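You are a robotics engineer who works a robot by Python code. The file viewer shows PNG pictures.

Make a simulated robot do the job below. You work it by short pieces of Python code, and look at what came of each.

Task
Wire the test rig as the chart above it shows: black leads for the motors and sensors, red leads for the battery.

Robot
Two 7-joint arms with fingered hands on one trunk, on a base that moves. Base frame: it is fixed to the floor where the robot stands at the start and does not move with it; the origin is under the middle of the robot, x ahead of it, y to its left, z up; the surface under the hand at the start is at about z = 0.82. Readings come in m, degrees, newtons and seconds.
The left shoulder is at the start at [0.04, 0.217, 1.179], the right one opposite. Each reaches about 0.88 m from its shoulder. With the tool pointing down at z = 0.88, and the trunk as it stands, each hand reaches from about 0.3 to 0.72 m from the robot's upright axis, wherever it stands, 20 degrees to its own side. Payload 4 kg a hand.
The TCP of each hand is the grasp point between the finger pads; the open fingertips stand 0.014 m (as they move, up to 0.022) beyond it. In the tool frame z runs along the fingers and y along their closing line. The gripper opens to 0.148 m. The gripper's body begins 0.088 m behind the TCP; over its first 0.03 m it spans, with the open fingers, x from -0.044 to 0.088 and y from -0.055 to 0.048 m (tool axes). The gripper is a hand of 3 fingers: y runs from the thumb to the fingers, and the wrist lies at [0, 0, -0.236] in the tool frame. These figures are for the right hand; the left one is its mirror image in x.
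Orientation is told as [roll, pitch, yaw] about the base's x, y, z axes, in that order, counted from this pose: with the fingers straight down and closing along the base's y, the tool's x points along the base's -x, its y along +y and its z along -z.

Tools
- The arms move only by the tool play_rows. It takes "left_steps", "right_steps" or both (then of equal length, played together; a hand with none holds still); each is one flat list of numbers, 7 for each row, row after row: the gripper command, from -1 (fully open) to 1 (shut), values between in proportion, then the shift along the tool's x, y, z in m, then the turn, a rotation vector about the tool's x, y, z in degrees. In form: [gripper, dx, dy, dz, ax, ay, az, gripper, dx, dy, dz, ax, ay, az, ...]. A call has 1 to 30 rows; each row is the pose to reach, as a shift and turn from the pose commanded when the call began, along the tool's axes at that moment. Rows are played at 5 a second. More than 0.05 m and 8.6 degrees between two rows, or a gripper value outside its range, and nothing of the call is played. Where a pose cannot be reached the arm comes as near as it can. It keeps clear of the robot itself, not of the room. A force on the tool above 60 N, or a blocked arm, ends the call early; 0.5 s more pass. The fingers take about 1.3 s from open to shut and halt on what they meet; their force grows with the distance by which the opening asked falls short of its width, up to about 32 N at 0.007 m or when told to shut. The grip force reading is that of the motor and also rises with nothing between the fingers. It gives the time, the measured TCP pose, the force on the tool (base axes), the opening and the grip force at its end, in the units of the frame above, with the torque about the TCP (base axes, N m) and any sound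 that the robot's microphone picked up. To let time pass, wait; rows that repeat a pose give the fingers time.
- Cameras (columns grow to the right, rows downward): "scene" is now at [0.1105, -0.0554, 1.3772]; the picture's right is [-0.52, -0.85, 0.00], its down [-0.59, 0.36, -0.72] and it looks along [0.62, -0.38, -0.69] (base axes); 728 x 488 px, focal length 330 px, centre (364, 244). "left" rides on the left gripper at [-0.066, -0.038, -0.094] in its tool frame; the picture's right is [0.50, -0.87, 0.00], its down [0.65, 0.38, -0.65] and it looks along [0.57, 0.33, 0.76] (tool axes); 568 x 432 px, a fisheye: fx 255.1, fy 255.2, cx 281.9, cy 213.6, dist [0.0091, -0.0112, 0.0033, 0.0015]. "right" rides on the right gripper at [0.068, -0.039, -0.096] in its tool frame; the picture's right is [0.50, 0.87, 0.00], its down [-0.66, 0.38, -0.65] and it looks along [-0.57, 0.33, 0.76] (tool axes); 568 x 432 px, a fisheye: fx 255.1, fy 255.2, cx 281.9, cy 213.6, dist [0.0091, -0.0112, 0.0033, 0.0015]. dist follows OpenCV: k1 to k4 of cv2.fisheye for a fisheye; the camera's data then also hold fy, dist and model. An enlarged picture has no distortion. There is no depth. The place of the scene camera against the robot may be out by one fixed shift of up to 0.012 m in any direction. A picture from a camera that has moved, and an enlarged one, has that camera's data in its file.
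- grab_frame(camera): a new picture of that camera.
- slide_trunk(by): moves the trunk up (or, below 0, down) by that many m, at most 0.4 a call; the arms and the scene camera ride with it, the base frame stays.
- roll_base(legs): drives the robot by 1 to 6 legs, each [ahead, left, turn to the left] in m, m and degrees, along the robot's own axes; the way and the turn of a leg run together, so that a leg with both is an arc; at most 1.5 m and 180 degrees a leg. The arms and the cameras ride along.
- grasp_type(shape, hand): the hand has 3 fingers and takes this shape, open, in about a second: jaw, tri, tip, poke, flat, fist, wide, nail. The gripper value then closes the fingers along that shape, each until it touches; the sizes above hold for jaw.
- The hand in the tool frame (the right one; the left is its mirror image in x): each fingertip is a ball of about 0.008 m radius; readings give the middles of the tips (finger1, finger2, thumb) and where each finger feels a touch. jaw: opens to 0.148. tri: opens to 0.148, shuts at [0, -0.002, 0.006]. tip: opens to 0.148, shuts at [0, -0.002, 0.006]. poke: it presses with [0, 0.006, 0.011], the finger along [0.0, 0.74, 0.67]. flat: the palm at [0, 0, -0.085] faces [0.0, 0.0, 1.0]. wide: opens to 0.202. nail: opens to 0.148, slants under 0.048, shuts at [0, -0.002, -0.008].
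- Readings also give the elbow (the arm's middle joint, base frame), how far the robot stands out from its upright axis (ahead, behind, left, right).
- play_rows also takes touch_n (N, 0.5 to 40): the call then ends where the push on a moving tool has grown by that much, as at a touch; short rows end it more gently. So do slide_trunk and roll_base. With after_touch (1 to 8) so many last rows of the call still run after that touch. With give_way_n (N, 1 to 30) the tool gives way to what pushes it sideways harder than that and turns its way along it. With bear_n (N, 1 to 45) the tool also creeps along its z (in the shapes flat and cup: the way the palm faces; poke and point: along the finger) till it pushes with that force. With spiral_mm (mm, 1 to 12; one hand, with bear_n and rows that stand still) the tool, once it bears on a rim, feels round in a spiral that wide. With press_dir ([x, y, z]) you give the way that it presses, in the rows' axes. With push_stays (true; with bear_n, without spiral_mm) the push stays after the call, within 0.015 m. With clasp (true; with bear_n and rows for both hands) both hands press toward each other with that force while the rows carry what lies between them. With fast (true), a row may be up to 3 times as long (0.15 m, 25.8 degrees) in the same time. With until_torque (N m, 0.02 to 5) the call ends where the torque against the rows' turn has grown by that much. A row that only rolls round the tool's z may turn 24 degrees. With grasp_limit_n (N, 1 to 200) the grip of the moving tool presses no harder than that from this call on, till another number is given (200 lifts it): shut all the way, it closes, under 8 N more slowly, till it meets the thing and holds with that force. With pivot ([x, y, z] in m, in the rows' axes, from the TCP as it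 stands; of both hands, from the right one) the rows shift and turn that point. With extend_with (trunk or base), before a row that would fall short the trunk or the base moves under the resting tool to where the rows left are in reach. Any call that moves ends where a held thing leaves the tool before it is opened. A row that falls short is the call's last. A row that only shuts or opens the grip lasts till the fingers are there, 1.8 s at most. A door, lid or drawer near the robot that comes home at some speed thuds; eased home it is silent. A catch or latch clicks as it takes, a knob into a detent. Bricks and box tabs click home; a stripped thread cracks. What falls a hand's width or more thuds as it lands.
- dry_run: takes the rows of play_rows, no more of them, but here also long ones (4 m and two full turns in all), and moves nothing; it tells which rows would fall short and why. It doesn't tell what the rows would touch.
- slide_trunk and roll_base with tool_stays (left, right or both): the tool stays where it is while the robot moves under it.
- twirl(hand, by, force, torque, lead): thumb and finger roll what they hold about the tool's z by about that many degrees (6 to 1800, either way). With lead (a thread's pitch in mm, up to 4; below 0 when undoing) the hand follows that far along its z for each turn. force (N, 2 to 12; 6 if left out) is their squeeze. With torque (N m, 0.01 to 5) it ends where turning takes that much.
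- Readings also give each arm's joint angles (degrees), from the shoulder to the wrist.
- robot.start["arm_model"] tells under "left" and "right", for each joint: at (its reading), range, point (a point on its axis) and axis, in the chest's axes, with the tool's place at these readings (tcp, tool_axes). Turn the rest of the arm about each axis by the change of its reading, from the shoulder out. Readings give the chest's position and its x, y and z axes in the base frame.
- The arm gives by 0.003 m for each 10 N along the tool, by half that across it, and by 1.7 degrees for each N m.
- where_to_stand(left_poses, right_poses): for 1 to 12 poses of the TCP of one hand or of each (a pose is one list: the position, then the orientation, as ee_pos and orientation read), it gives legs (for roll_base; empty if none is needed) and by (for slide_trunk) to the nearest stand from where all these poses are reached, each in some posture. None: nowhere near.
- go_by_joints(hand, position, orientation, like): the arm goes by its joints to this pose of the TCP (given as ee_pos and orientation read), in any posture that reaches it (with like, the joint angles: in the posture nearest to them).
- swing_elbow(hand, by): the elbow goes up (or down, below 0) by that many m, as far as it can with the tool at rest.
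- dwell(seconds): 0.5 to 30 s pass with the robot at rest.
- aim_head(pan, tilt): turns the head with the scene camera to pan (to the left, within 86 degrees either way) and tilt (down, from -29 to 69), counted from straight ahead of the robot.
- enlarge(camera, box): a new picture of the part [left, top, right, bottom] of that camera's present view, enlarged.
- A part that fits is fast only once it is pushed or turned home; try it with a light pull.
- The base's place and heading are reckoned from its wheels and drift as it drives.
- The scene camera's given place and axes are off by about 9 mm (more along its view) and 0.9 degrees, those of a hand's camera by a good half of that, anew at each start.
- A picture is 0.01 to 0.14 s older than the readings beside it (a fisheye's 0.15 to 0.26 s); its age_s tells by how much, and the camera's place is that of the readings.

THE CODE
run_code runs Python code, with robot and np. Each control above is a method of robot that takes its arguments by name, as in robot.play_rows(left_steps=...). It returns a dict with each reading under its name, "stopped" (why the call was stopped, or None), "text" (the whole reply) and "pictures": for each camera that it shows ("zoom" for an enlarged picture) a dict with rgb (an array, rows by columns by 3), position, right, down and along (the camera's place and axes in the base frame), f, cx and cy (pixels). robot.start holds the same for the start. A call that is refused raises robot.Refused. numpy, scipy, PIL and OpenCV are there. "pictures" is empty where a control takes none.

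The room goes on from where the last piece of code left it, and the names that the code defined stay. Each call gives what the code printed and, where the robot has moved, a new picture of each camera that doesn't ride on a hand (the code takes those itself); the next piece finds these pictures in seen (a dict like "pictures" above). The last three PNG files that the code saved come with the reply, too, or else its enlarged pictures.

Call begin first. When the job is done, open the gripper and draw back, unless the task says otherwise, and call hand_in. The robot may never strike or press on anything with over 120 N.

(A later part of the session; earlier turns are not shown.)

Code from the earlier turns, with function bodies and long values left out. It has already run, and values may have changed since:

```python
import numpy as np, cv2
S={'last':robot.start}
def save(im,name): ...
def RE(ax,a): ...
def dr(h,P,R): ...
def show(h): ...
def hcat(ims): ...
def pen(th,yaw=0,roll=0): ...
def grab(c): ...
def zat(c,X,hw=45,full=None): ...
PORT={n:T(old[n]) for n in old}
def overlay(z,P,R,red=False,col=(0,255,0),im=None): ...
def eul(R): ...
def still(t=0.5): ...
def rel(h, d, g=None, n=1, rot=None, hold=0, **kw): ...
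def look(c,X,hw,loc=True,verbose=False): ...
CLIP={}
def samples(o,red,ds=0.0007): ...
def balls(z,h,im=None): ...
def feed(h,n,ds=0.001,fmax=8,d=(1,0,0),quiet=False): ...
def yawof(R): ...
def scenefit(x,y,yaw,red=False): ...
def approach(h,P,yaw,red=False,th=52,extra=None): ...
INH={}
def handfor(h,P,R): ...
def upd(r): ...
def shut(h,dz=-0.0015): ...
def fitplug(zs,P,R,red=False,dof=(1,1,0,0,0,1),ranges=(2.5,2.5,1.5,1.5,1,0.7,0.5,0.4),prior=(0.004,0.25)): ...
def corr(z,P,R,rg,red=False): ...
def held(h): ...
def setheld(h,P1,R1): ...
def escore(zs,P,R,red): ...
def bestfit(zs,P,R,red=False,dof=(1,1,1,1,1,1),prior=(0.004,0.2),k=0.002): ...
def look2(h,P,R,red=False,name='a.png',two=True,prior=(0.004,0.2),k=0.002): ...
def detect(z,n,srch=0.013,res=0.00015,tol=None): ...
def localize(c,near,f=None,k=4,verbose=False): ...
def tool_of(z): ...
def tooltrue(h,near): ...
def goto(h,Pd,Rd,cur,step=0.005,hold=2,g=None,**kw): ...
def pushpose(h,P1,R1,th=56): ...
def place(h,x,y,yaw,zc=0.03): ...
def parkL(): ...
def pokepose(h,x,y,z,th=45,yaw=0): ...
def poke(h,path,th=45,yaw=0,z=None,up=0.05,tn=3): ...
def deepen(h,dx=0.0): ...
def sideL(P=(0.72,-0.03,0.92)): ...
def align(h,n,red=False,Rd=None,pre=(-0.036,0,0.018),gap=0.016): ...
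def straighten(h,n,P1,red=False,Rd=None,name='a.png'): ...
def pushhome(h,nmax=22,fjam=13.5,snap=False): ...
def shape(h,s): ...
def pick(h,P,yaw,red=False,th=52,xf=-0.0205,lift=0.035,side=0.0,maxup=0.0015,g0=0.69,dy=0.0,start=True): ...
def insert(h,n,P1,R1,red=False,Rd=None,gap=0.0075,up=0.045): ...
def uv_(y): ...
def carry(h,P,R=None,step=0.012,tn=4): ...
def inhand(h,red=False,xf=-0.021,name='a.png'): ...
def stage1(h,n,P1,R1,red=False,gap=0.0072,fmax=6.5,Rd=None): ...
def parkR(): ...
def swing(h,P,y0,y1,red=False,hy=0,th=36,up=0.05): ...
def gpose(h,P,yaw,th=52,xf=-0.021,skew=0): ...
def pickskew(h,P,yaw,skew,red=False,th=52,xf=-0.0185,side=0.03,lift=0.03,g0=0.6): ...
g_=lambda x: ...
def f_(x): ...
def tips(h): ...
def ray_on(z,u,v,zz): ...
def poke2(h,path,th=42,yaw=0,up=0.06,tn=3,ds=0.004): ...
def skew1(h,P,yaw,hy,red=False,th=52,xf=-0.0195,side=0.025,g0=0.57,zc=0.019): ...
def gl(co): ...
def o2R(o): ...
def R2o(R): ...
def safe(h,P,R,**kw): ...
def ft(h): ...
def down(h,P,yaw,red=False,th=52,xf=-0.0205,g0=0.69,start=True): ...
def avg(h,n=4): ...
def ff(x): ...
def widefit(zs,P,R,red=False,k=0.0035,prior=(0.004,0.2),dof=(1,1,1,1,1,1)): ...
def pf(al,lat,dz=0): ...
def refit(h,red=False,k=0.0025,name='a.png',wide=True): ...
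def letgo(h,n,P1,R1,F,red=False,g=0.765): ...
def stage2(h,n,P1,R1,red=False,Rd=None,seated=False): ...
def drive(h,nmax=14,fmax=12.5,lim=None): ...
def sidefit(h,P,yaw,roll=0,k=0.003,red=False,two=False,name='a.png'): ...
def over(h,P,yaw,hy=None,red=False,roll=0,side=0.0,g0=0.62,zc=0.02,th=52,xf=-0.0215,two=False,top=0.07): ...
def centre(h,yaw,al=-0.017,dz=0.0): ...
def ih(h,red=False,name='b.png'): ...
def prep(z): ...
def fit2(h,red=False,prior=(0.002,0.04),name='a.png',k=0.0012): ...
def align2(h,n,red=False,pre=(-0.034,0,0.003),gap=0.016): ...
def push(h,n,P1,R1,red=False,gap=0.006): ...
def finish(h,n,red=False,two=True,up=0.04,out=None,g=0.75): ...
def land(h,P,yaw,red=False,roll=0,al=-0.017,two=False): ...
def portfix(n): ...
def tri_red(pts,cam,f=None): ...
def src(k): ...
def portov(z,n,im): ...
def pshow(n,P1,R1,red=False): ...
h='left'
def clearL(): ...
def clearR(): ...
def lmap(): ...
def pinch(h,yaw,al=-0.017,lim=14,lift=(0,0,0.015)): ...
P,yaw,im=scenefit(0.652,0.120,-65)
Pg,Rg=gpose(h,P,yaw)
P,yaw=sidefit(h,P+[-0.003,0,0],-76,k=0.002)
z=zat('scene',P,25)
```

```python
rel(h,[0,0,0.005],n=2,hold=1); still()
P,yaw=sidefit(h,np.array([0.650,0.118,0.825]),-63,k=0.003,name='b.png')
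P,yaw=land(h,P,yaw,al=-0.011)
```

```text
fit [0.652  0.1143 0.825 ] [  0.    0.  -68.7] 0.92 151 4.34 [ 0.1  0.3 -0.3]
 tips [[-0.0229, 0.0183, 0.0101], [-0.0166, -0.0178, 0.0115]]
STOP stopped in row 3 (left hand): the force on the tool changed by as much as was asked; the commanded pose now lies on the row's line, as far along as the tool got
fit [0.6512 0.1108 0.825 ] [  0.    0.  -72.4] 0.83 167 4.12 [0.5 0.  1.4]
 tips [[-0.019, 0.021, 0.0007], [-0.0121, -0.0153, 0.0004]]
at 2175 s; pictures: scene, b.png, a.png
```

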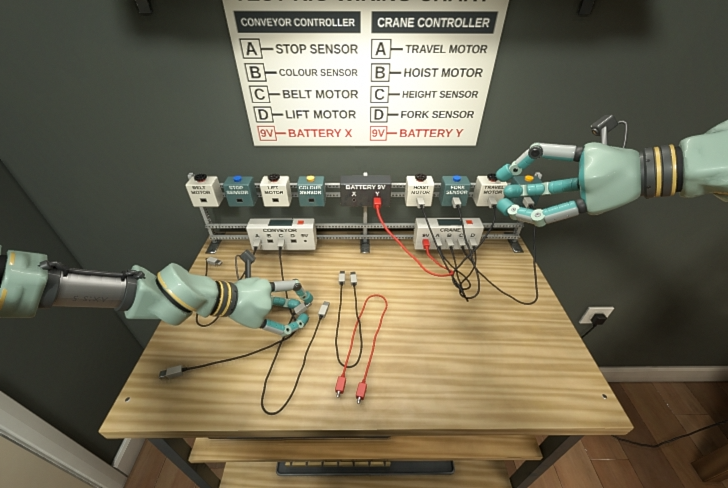

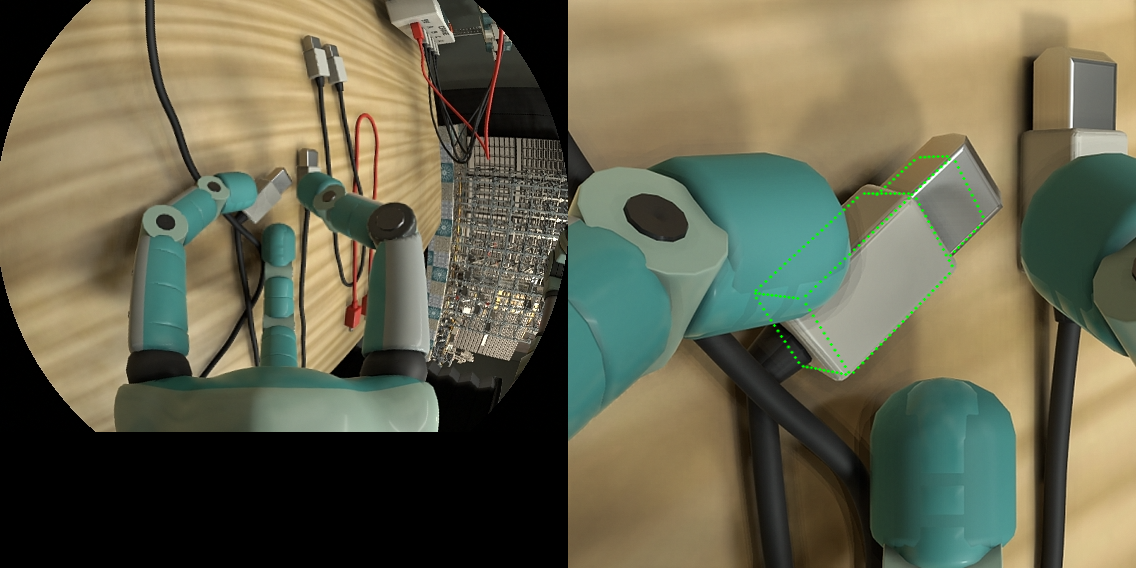

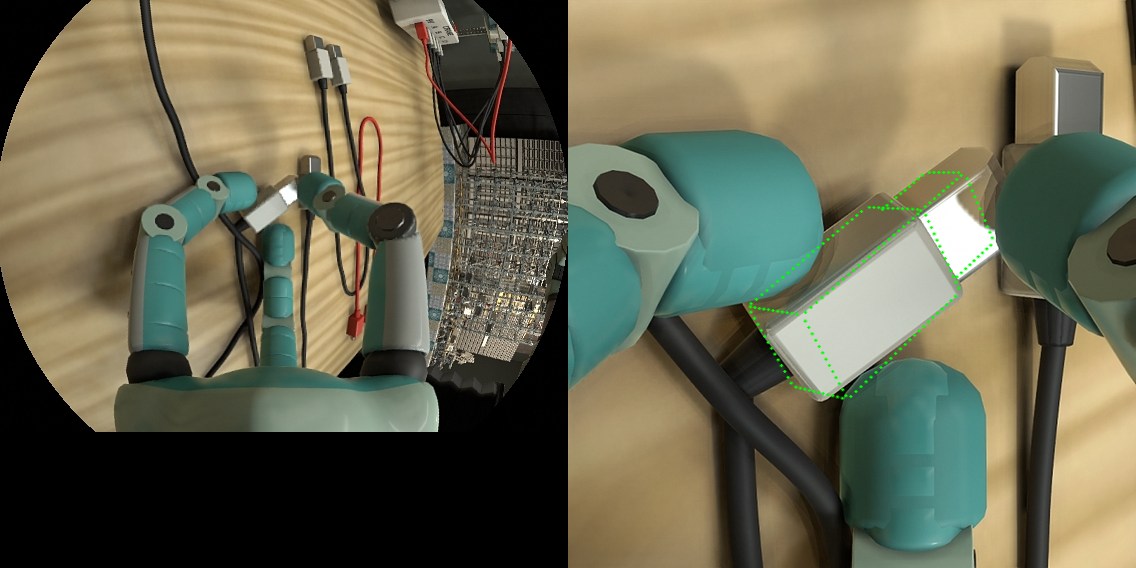

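```python
Pq=np.array([0.652,0.118,0.830]); zs=[look(h,Pq,62,loc=False),zat('scene',Pq,25)]
best=None
for yw in (-50,-58,-66):
    o=widefit(zs,Pq,RE('z',yw)@RE('y',-14),False,k=0.003,prior=(0.006,0.3))
    print(o[0].round(4),eul(o[1]),round(o[2],2),o[3],round(o[4],2))
    if best is None or o[4]>best[4]: best=o
P1,R1=best[:2]; print(((tips(h)-P1)@R1).round(4))
save(hcat([overlay(z,P1,R1) for z in zs]),'a.png')
```

```text
[0.6562 0.1162 0.8324] [ -1.2 -15.9 -55.4] 0.83 379 4.08
[0.6561 0.1162 0.8325] [ -0.8 -17.3 -56.4] 0.8 386 4.05
[0.6545 0.1163 0.834 ] [  2.  -24.8 -64. ] 0.95 321 4.39
[[-0.0146  0.0181 -0.0031]
 [-0.0133 -0.0188 -0.0027]
 [ 0.0146  0.0011  0.0109]]
at 2175 s; pictures: a.png
```

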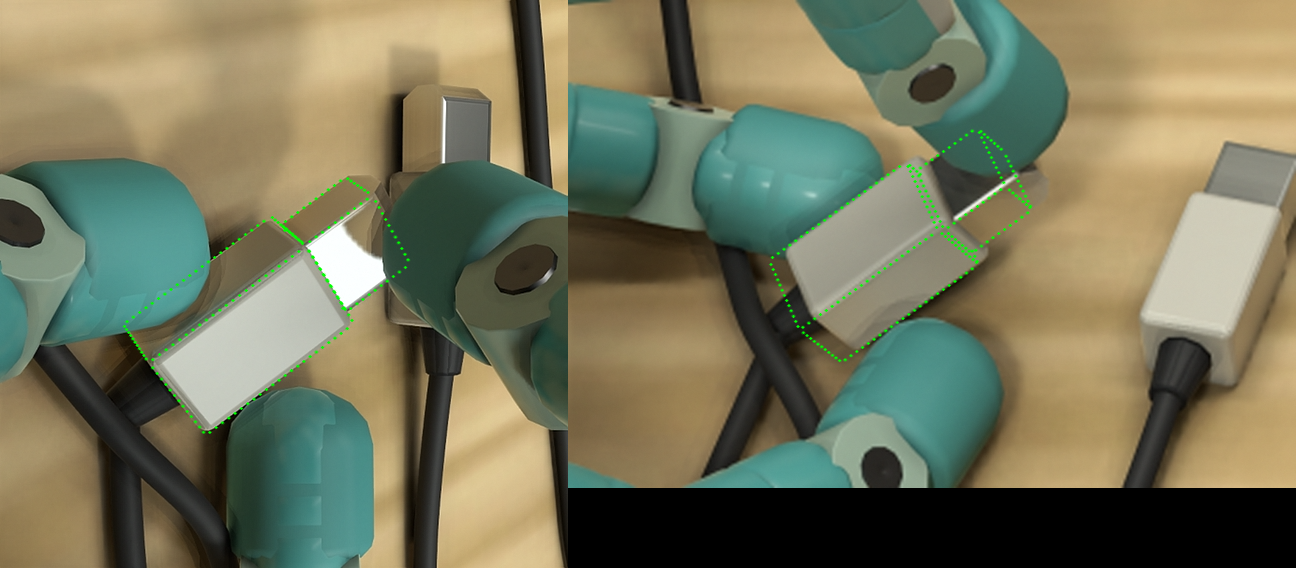

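```python
rel(h,[0,0,0.001],hold=1)
rel(h,[0,0,0],g=0.72,hold=4,grasp_limit_n=8); print(ft(h))
rel(h,[0,0,-0.003],n=3,touch_n=1.2)
rel(h,[0,0,0],g=0.79,hold=5,grasp_limit_n=8); print(ft(h)); im1=grab(h)['rgb']
rel(h,[0,0,0],g=0.9,hold=5,grasp_limit_n=12); print(ft(h))
save(hcat([im1,grab(h)['rgb'],zat('scene',Pq,25)['rgb']]),'a.png')
```

```text
STOP stopped in row 5 (left hand): the held thing left the tool; the commanded pose is now the measured one
w 0.0210 f 0.0 r=[0.0189 0.0181 0.0183] z=[0.0052 0.0063 0.0062] F=[ 0.3 -0.   0. ] touch=None
STOP stopped in row 3 (left hand): the force on the tool changed by as much as was asked; the commanded pose now lies on the row's line, as far along as the tool got
w 0.0156 f 3.1 r=[0.014  0.0139 0.0121] z=[0.0046 0.0055 0.0038] F=[0.1 0.1 0.2] touch=[[-0.0071, 0.0057, 0.0047], [0.0071, 0.0054, 0.0056], [0.0, -0.0082, 0.0086]]
w 0.0137 f 11.9 r=[0.0127 0.0139 0.0088] z=[0.0043 0.0046 0.0032] F=[0.2 0.  0. ] touch=[[-0.0064, 0.0054, 0.0045], [0.0074, 0.0043, 0.0041], [-0.0015, -0.0064, 0.0093]]
at 2183 s; pictures: scene, a.png
```

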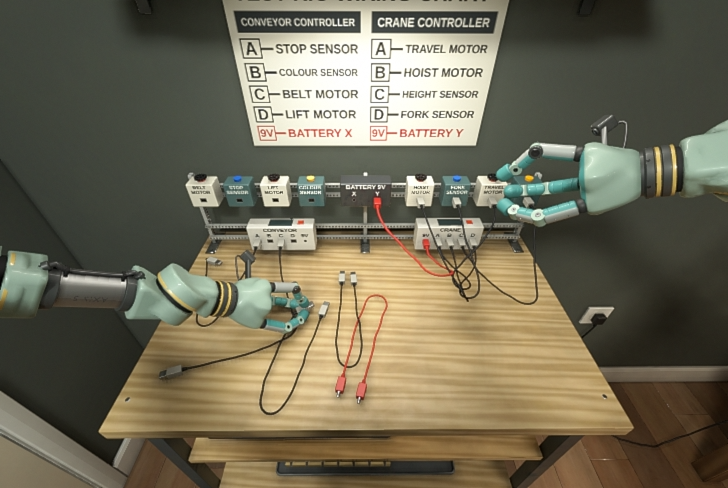

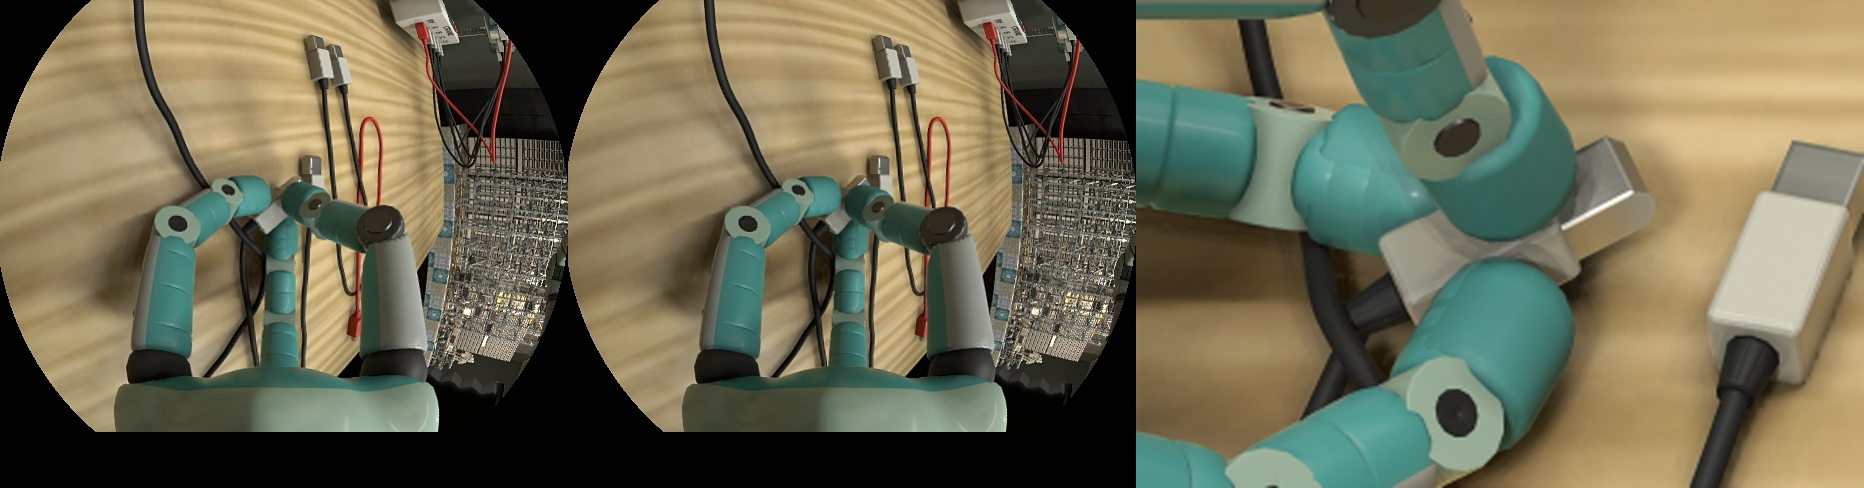

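```python
rel(h,[0,0,0.004],n=2); rel(h,[0,0,0],g=1,hold=5,grasp_limit_n=14); print(ft(h))
carry(h,[0.668,0.122,0.853],pen(52,-45),step=0.006,tn=3)
carry(h,[0.72,0.13,0.875],pen(52,-15),step=0.008,tn=3); print(ft(h))
INH[h]=(pen(56).T@np.array([0.020,0.0,-0.005]),pen(56).T@RE('y',-15)); still(0.5); ih(h)
```

```text
w 0.0124 f 13.6 r=[0.0127 0.0139 0.0088] z=[0.0043 0.0046 0.0032] F=[-0.   0.2 -0.2] touch=[[-0.007, 0.0043, 0.0049], [0.0079, 0.0039, 0.0043], [-0.002, -0.0058, 0.0082]]
carry [0.668 0.122 0.853] [-0.7  0.8 -0.4] 0.0124
carry [0.72  0.13  0.875] [ 0.3 -0.7 -0.2] 0.0123
w 0.0123 f 14.2 r=[0.0118 0.0128 0.0086] z=[0.0054 0.0051 0.0031] F=[ 0.3 -0.7 -0.2] touch=[[-0.0062, 0.0043, 0.0035], [0.0084, 0.0027, 0.0048], [0.0009, -0.0057, 0.0088]]
0.92 116 5.2 inhand [ 0.0173 -0.0028 -0.0072] [  1.4 -17.9   2.8]
at 2190 s; pictures: scene, b.png
```

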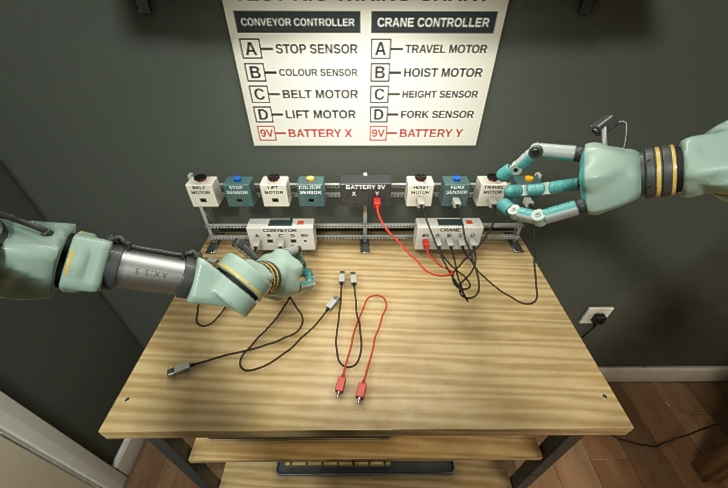

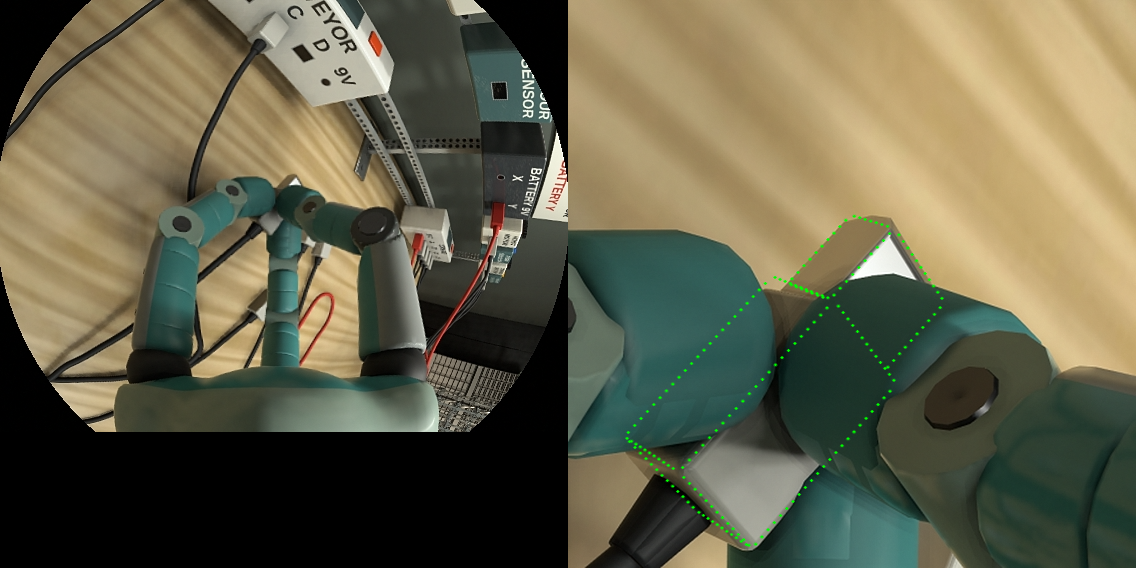

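```python
carry(h,[0.735,0.112,0.85],pen(50,-15),step=0.008,tn=3)
r=rel(h,[0,0,-0.016],n=10,touch_n=1.5); still(); print(ft(h))
Pq,Rq=held(h); print(Pq.round(4),eul(Rq))
rel(h,[0,0,0],g=0.74,hold=4); rel(h,[0,0,0.001],g=0.66,hold=4); still()
P,yaw=sidefit(h,Pq,yawof(Rq),k=0.003)
```

```text
carry [0.735 0.112 0.85 ] [-0.1 -0.  -0.2] 0.0123
STOP stopped in row 10 (left hand): the force on the tool changed by as much as was asked; the commanded pose now lies on the row's line, as far along as the tool got
w 0.0123 f 14.0 r=[0.0117 0.0128 0.0076] z=[0.005  0.0051 0.0017] F=[ 0.1 -0.2  0.1] touch=[[-0.0055, 0.0028, 0.0043], [0.0083, 0.0037, 0.0045], [0.0003, -0.0044, 0.0073]]
[0.7508 0.106  0.8266] [  1.6 -12.  -12.2]
fit [0.7447 0.1043 0.825 ] [  0.    0.  -22.3] 0.98 216 5.11 [ 0.7 -0.3  7.2]
 tips [[-0.0143, 0.0216, 0.0017], [-0.0105, -0.0146, 0.002]]
at 2199 s; pictures: scene, a.png
```

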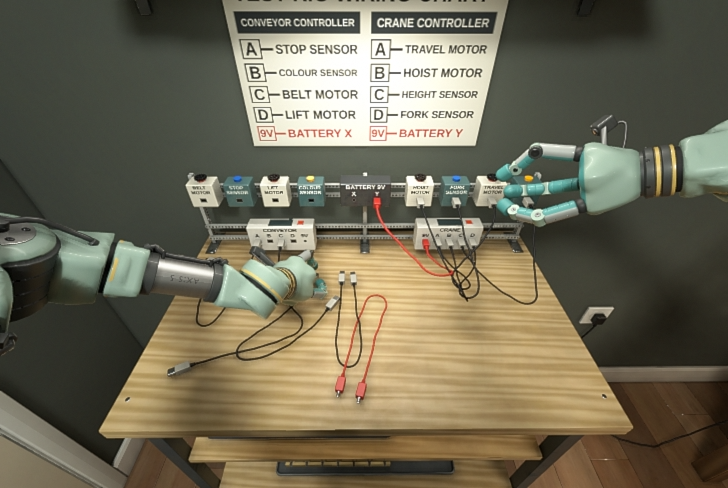

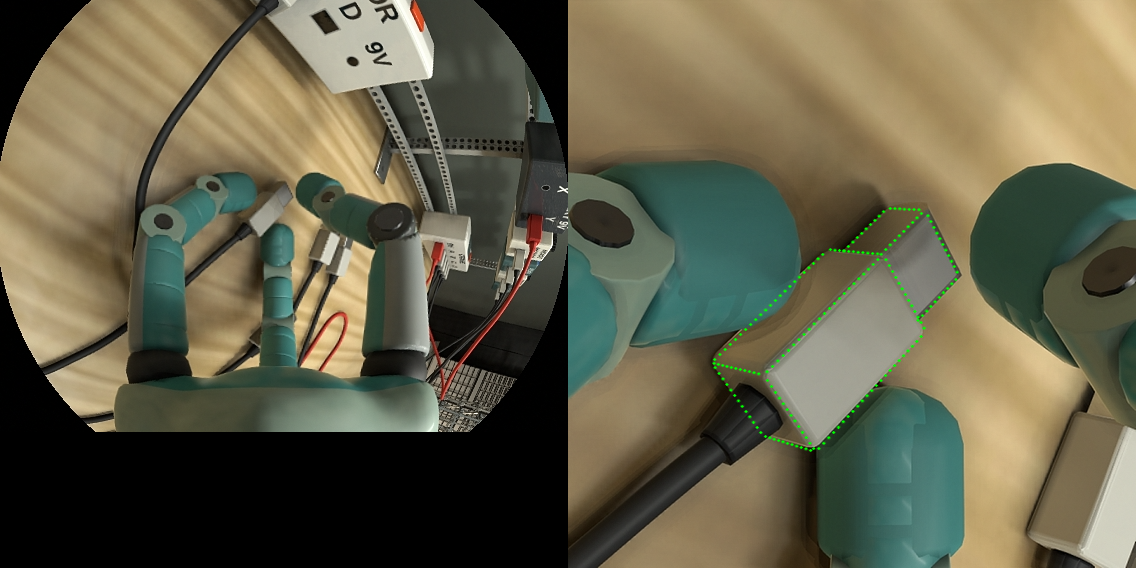

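```python
rel(h,[0,0,0.012],n=3,hold=1); still(); P,yaw=sidefit(h,P,yaw)
P,yaw=over(h,P,yaw,hy=yaw,g0=0.62,top=0.02,zc=0.015)
P,yaw=land(h,P,yaw); pinch(h,yaw); ih(h)
```

```text
fit [0.746  0.1068 0.825 ] [  0.    0.  -22.9] 0.96 205 5.1 [ 0.2 -0.5  0.4]
 tips [[-0.0148, 0.0204, 0.0086], [-0.0096, -0.0141, 0.0098]]
fit [0.7456 0.1056 0.825 ] [  0.    0.  -23.7] 1.0 172 5.2 [-0.1 -0.3 -0. ]
 tips [[-0.0209, 0.0208, 0.017], [-0.0207, -0.0179, 0.0158]]
STOP stopped in row 6 (left hand): the force on the tool changed by as much as was asked; the commanded pose now lies on the row's line, as far along as the tool got
fit [0.7458 0.1062 0.825 ] [  0.    0.  -22.7] 0.94 219 5.0 [ 0.  -0.1  0.3]
 tips [[-0.0184, 0.0198, 0.0005], [-0.0173, -0.018, 0.0013]]
STOP stopped in row 5 (left hand): the force on the tool changed by as much as was asked; the commanded pose now lies on the row's line, as far along as the tool got
w 0.0214 f 0.2 r=[0.0186 0.0184 0.0185] z=[0.0057 0.0057 0.0064] F=[-0.1  0.3  0.2] touch=[[-0.0183, 0.0153, 0.0108], None, None]
STOP stopped in row 6 (left hand): the held thing left the tool; the commanded pose is now the measured one
STOP stopped in row 5 (left hand): the force on the tool changed by as much as was asked; the commanded pose now lies on the row's line, as far along as the tool got
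w 0.0151 f 0.0 r=[0.0163 0.0164 0.0156] z=[0.0058 0.0054 0.0063] F=[-0.2  0.3  1. ] touch=[[-0.0106, 0.0107, 0.0074], [0.0073, 0.0086, 0.0054], None]
w 0.0123 f 14.0 r=[0.0119 0.0131 0.0062] z=[0.0048 0.0056 0.0019] F=[-0.2  0.2  0.3] touch=[[-0.0072, 0.0035, 0.0059], [0.0069, 0.0044, 0.0054], [-0.0006, -0.0007, 0.0045]]
w 0.0123 f 13.3 r=[0.0119 0.0131 0.0062] z=[0.0048 0.0056 0.0019] F=[-0.2  0.   0.1] touch=[[-0.0074, 0.0035, 0.0046], [0.0072, 0.0038, 0.0057], [0.0005, -0.0009, 0.0055]]
w 0.0123 f 13.9 r=[0.0119 0.0131 0.0062] z=[0.0048 0.0056 0.0019] F=[-0.1 -0.1  0. ] touch=[[-0.0068, 0.0027, 0.0049], [0.0068, 0.0046, 0.0052], [0.0006, -0.0009, 0.0041]]
0.92 102 5.09 inhand [ 0.02  -0.002 -0.008] [ 0.9 -7.2  1.9]
at 2220 s; pictures: scene, a.png, b.png
```

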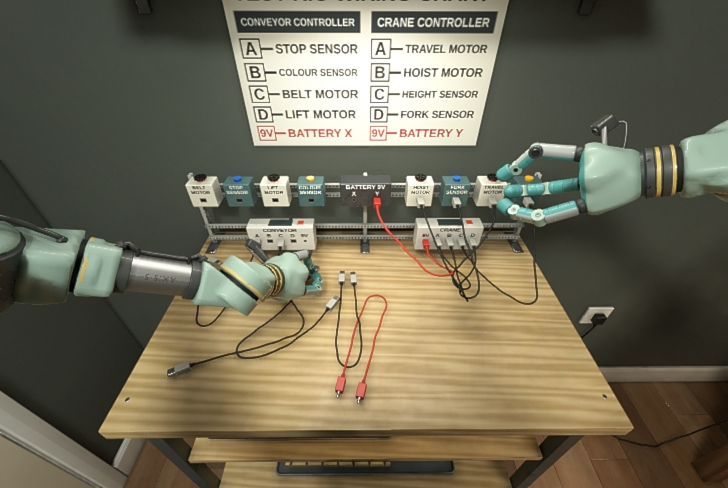

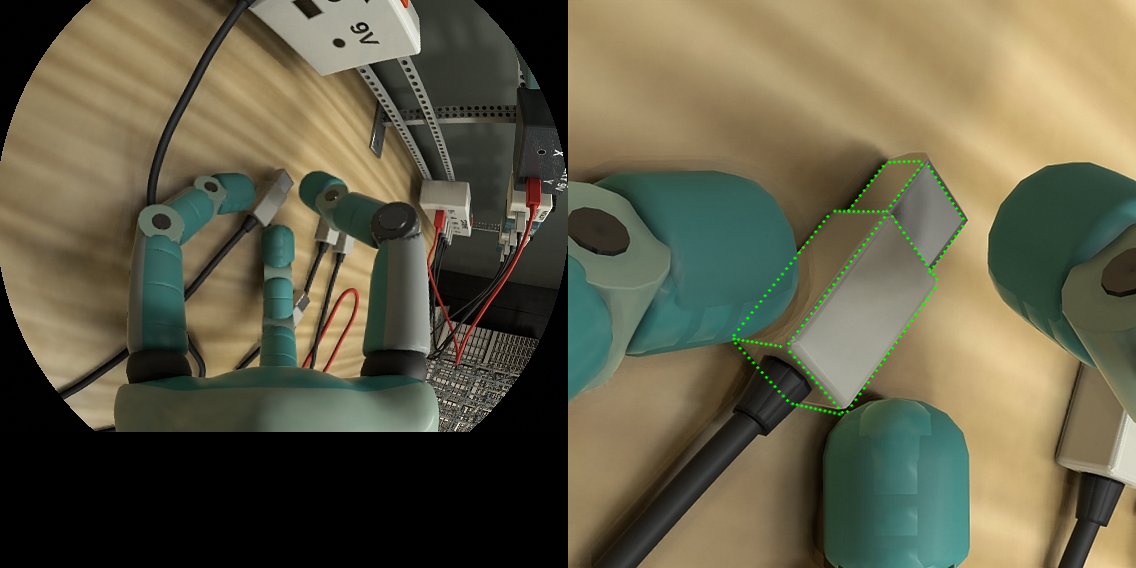

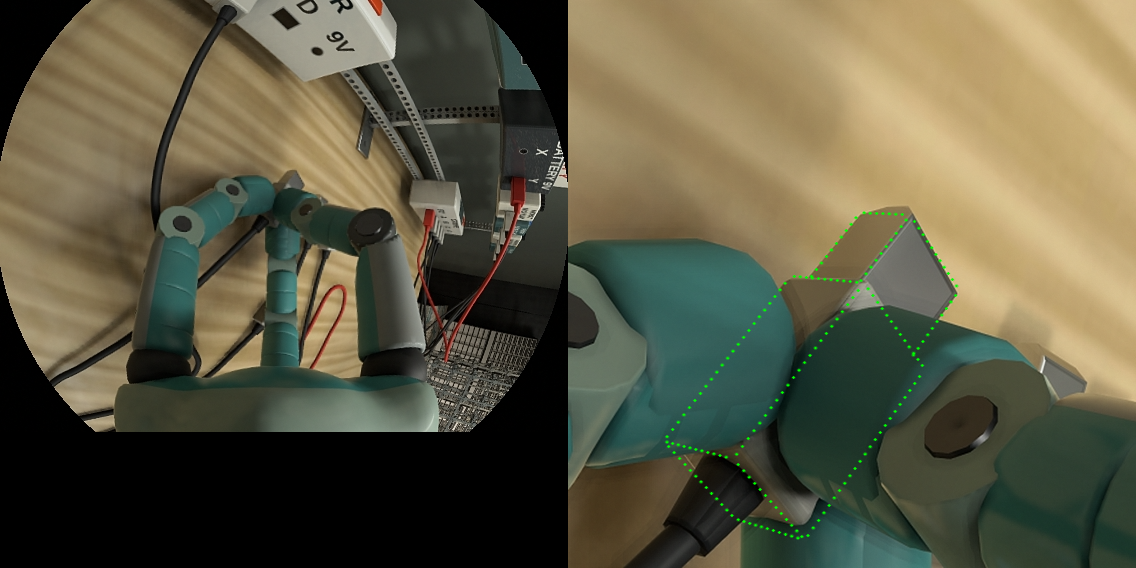

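```python
n='cD'
safe('right',[0.68,-0.05,1.10],pen(65,65),step=0.035)
safe('right',[0.715,-0.005,1.022],pen(65,65),step=0.02,touch_n=3)
carry(h,[0.74,0.13,0.89],pen(53,-10),step=0.01,tn=3)
carry(h,[0.755,0.158,0.895],pen(53,0),step=0.01,tn=3); still(0.5)
P1,R1=refit(h,k=0.002)
P1,R1=align2(h,n,pre=(-0.034,0,0.018)); pshow(n,P1,R1)
```

```text
carry [0.74 0.13 0.89] [-0.4  0.1  0.6] 0.0122
carry [0.755 0.158 0.895] [ 0.7 -0.1 -0.4] 0.0116
plug [0.7769 0.1559 0.8854] [ 2.6 -1.9 -2.2] 0.95 263 4.95
inhand [ 0.0206 -0.0016 -0.0086] [ 2.9 -4.5 -2.5]
carry [0.771 0.162 0.897] [-0.2 -0.3 -0.9] 0.0113
plug [0.7921 0.1613 0.886 ] [-0.4 -0.  -0.6] 0.96 251 [4.3, 5.4] inhand [ 0.0206 -0.0014 -0.0086] [ 2.1 -4.5 -3. ]
plug [0.8078 0.1604 0.8683] [ 0.7  0.1 -0.6] 0.89 251 [4.3, 4.9] inhand [ 0.0205 -0.0018 -0.0088] [ 3.3 -4.5 -3.5]
off [-0.017  -0.0007 -0.0007] [-0.2 -0.1 -0.3]
plug [0.8088 0.1605 0.8687] [0.3 0.6 0.6] 0.87 233 [4.3, 4.6] inhand [ 0.0204 -0.0019 -0.0086] [ 3.3 -4.2 -2.8]
off [-0.016  -0.0006 -0.0003] nose [-0.004  -0.0004 -0.0004] w 0.0112 f 13.7 r=[0.0119 0.0125 0.0062] z=[0.0048 0.0052 0.0019] F=[-0.6 -0.  -0. ] touch=[[-0.0062, 0.003, 0.005], [0.0068, 0.0031, 0.0054], [-0.0001, -0.0009, 0.0062]]
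left 0.57 [ 0.     -0.     -0.0001]; right 0.25 [ 0.     -0.     -0.0001];
at 2236 s; pictures: scene, b.png, a.png
```

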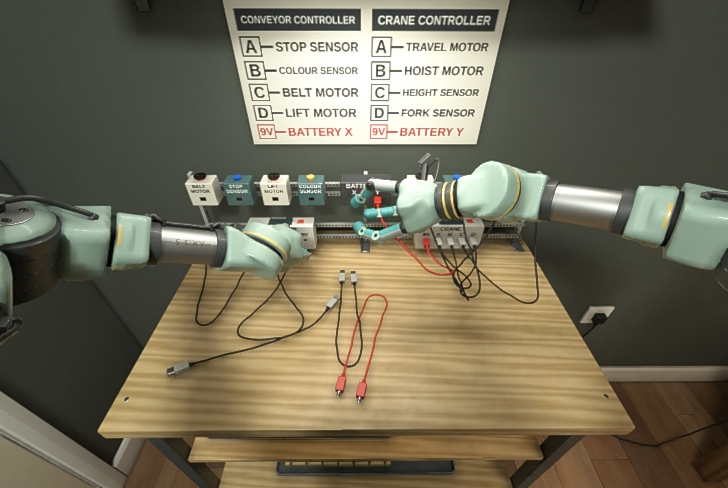

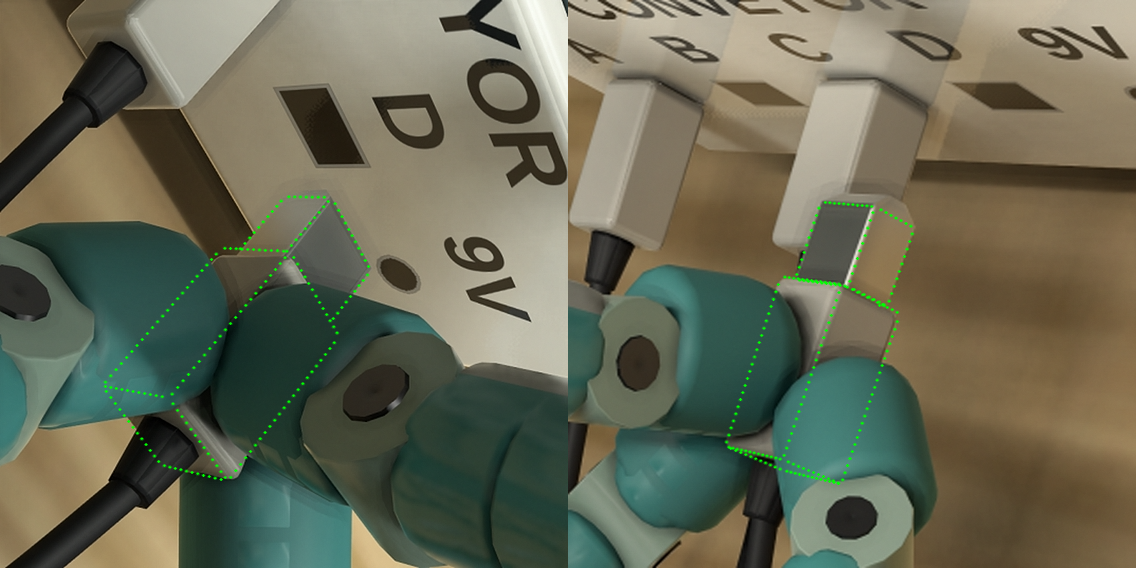

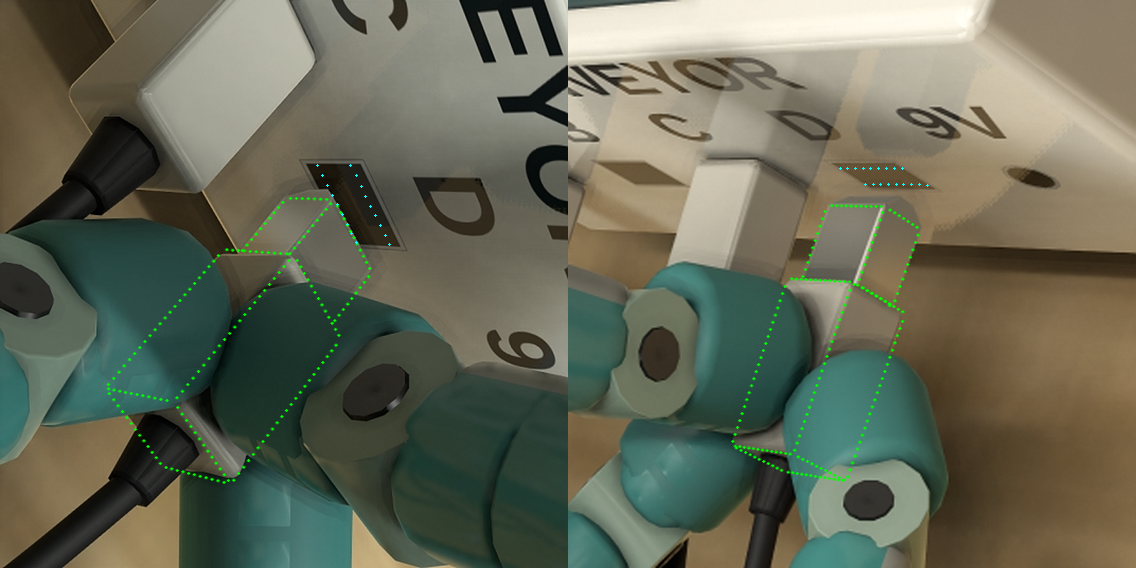

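```python
P1,R1,F=stage1(h,n,P1,R1,False,gap=0.006); print(ft(h))
print((tips(h)-PORT[n]).round(4))
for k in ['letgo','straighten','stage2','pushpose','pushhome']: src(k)
```

```text
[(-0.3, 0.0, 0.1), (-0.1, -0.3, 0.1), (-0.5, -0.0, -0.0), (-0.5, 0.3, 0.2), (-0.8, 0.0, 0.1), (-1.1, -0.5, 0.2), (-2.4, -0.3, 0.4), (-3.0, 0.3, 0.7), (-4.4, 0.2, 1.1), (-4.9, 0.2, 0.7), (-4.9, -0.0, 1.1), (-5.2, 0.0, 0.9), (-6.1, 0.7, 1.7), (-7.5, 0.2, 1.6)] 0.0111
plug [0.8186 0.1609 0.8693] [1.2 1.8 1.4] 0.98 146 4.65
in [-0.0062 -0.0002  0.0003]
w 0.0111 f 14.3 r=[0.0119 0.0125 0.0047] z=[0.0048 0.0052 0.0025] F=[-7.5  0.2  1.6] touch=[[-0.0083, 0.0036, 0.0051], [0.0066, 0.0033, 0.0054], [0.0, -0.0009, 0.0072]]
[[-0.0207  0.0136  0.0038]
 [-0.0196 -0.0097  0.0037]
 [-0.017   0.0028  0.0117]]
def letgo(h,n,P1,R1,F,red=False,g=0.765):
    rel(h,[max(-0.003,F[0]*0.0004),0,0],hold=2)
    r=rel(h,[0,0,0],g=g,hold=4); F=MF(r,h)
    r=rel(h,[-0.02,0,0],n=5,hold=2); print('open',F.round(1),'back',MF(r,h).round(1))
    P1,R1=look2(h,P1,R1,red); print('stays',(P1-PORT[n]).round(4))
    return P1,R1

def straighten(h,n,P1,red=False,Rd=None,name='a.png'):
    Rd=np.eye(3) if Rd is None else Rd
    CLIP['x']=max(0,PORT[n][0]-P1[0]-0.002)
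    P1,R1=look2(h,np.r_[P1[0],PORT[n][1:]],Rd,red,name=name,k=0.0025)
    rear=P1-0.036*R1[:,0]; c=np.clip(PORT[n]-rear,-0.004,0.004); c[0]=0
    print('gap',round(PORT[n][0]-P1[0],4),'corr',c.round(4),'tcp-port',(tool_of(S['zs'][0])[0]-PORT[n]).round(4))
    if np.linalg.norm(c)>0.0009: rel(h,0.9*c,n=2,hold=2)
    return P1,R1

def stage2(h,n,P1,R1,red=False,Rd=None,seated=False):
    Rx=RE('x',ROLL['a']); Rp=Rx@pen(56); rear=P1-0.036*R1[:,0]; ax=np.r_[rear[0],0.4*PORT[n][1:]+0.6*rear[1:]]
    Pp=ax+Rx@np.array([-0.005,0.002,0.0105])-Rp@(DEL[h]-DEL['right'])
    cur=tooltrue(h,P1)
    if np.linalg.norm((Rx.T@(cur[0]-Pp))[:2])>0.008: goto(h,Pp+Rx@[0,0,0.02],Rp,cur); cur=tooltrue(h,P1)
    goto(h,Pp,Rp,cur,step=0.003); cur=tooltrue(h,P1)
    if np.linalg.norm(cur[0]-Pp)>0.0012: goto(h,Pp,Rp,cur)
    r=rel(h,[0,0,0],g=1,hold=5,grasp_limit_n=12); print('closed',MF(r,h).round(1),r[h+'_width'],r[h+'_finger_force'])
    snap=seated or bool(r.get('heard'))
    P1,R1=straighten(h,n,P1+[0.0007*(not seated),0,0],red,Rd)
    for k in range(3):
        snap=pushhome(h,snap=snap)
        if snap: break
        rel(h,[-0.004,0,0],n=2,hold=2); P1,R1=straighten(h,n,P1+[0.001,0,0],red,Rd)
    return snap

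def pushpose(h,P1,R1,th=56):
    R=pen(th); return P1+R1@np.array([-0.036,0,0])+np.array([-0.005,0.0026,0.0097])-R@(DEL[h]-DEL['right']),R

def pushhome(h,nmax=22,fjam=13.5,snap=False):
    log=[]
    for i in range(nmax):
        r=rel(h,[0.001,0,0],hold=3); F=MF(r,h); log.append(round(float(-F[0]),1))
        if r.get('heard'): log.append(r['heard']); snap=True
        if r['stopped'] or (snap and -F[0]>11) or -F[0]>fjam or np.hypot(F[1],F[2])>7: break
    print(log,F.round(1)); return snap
at 2249 s; pictures: scene, b.png
```

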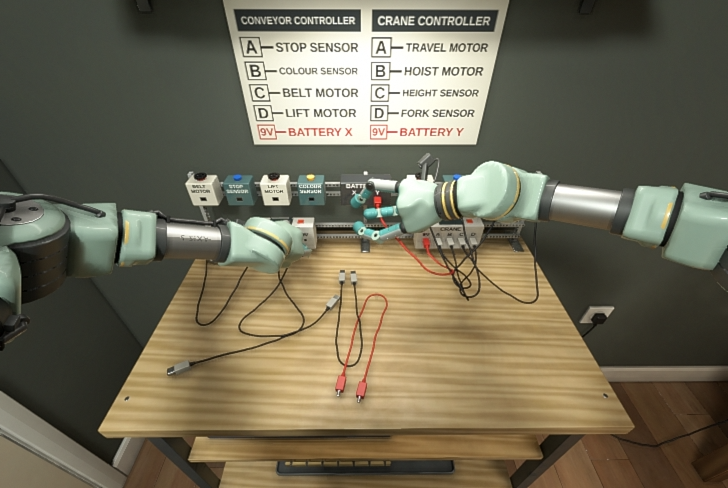

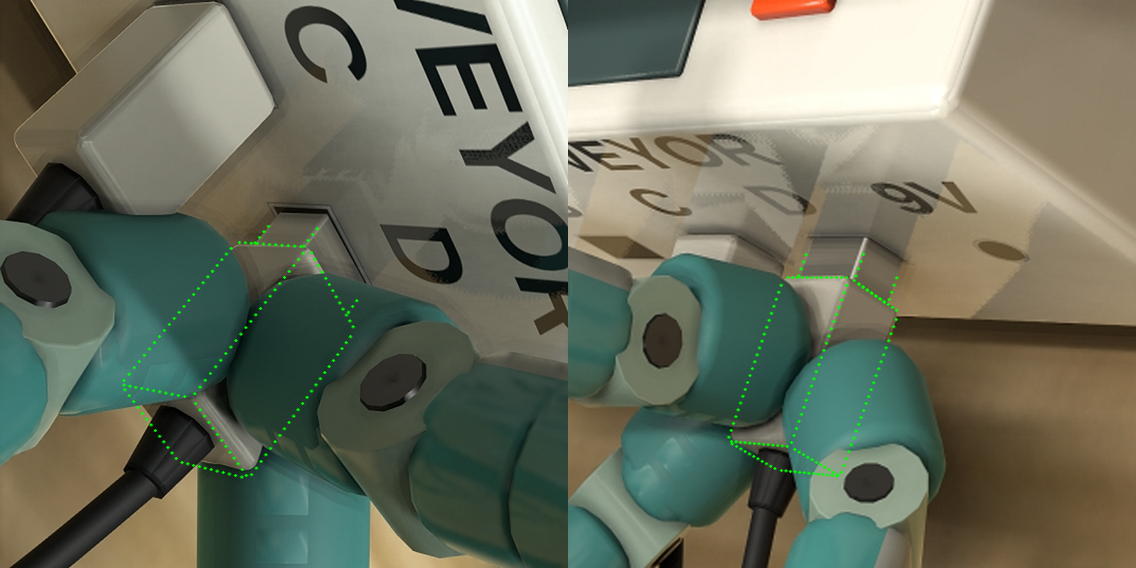

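```python
P1,R1=letgo(h,n,P1,R1,F)
if PORT[n][0]-P1[0]<0.009:
    snap=stage2(h,n,P1,R1); print(snap,ft(h))
    CLIP['x']=0.0; P1,R1=look2(h,PORT[n]-[0.0005,0,0],np.eye(3),name='b.png'); print((P1-PORT[n]).round(4))
```

```text
open [-0.5 -0.6  1.9] back [-0.2  0.3  0.4]
plug [0.8188 0.1606 0.8689] [-1.2 -4.4 -2. ] 0.93 384 4.68
stays [-0.006  -0.0005 -0.0001]
closed [-2.   0.1  0.3] 0.0001 5.2
plug [0.8189 0.1605 0.8682] [ 2.3 -3.7  3.2] 0.98 329 5.17
gap 0.0059 corr [0.     0.0026 0.0031] tcp-port [-0.0479 -0.0013  0.008 ]
[3.7, 4.3, 5.7, 6.5, 7.9, 8.5, 9.3, 7.7, 'snap', 7.2, 7.6, 9.2, 10.6, 11.7] [-11.7   0.8   1.1]
True w 0.0001 f 4.7 r=[0.0081 0.0082 0.0006] z=[0.0089 0.0076 0.0059] F=[-11.7   0.8   1.1] touch=[[-0.0027, 0.0028, 0.0094], None, None]
plug [0.8249 0.1611 0.8688] [ 3.1 -1.4  0.5] 0.96 287 5.15
[ 0.0001 -0.     -0.0002]
at 2271 s; pictures: scene, a.png, b.png
```

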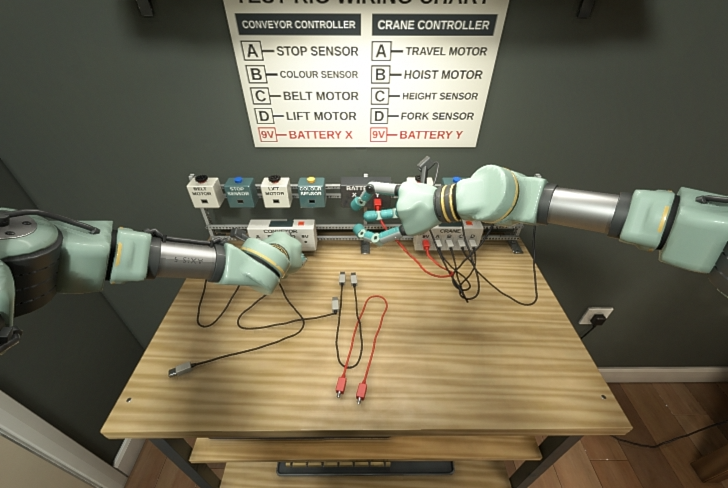

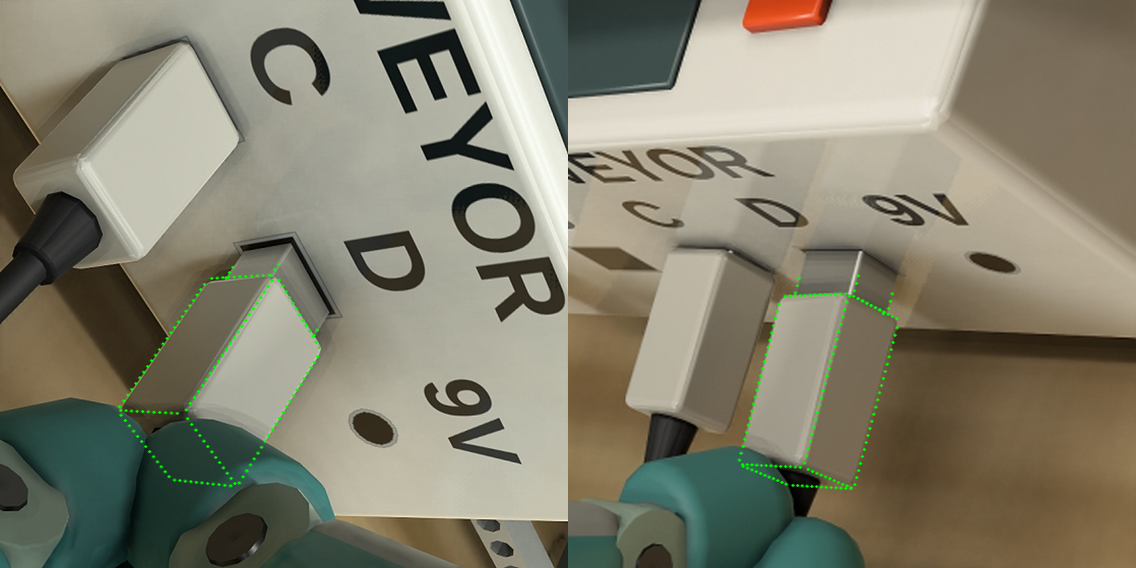

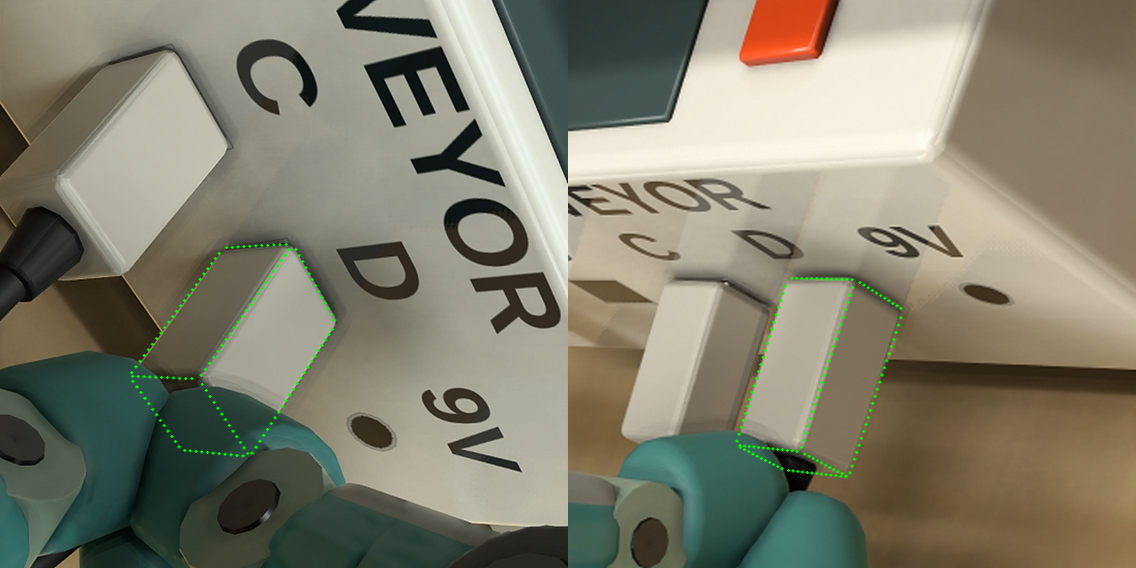

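```python
finish(h,n)
CLIP['x']=0.0; P2,R2=look2(h,PORT['cC'],np.eye(3),name='a.png',k=0.001,prior=(0.002,0.08)); print('cC',(P2-PORT['cC']).round(4)); CLIP.clear()
rel(h,[-0.04,0,0.03],n=3,touch_n=3); clearL(); clearR(); still(0.5); im=lmap()
```

```text
pull [-11.0, -9.2, -7.0, -5.9, -4.5, -4.0, -2.2, -0.6, 0.2, 1.1, 1.5, 2.6]
open [0.1 0.1 0.2] None
[ 0.  -0.3 -0.2]
plug [0.8249 0.1612 0.8693] [ 1.  -0.4 -0.5] 0.93 377 4.96
cD gap [0.0001 0.0001 0.0003]
plug [0.8248 0.1893 0.8687] [ 2.4 -2.5 -1.5] 0.95 379 5.45
cC [-0.      0.0002 -0.0003]
at 2295 s; pictures: scene, b.png, a.png, map.png
```

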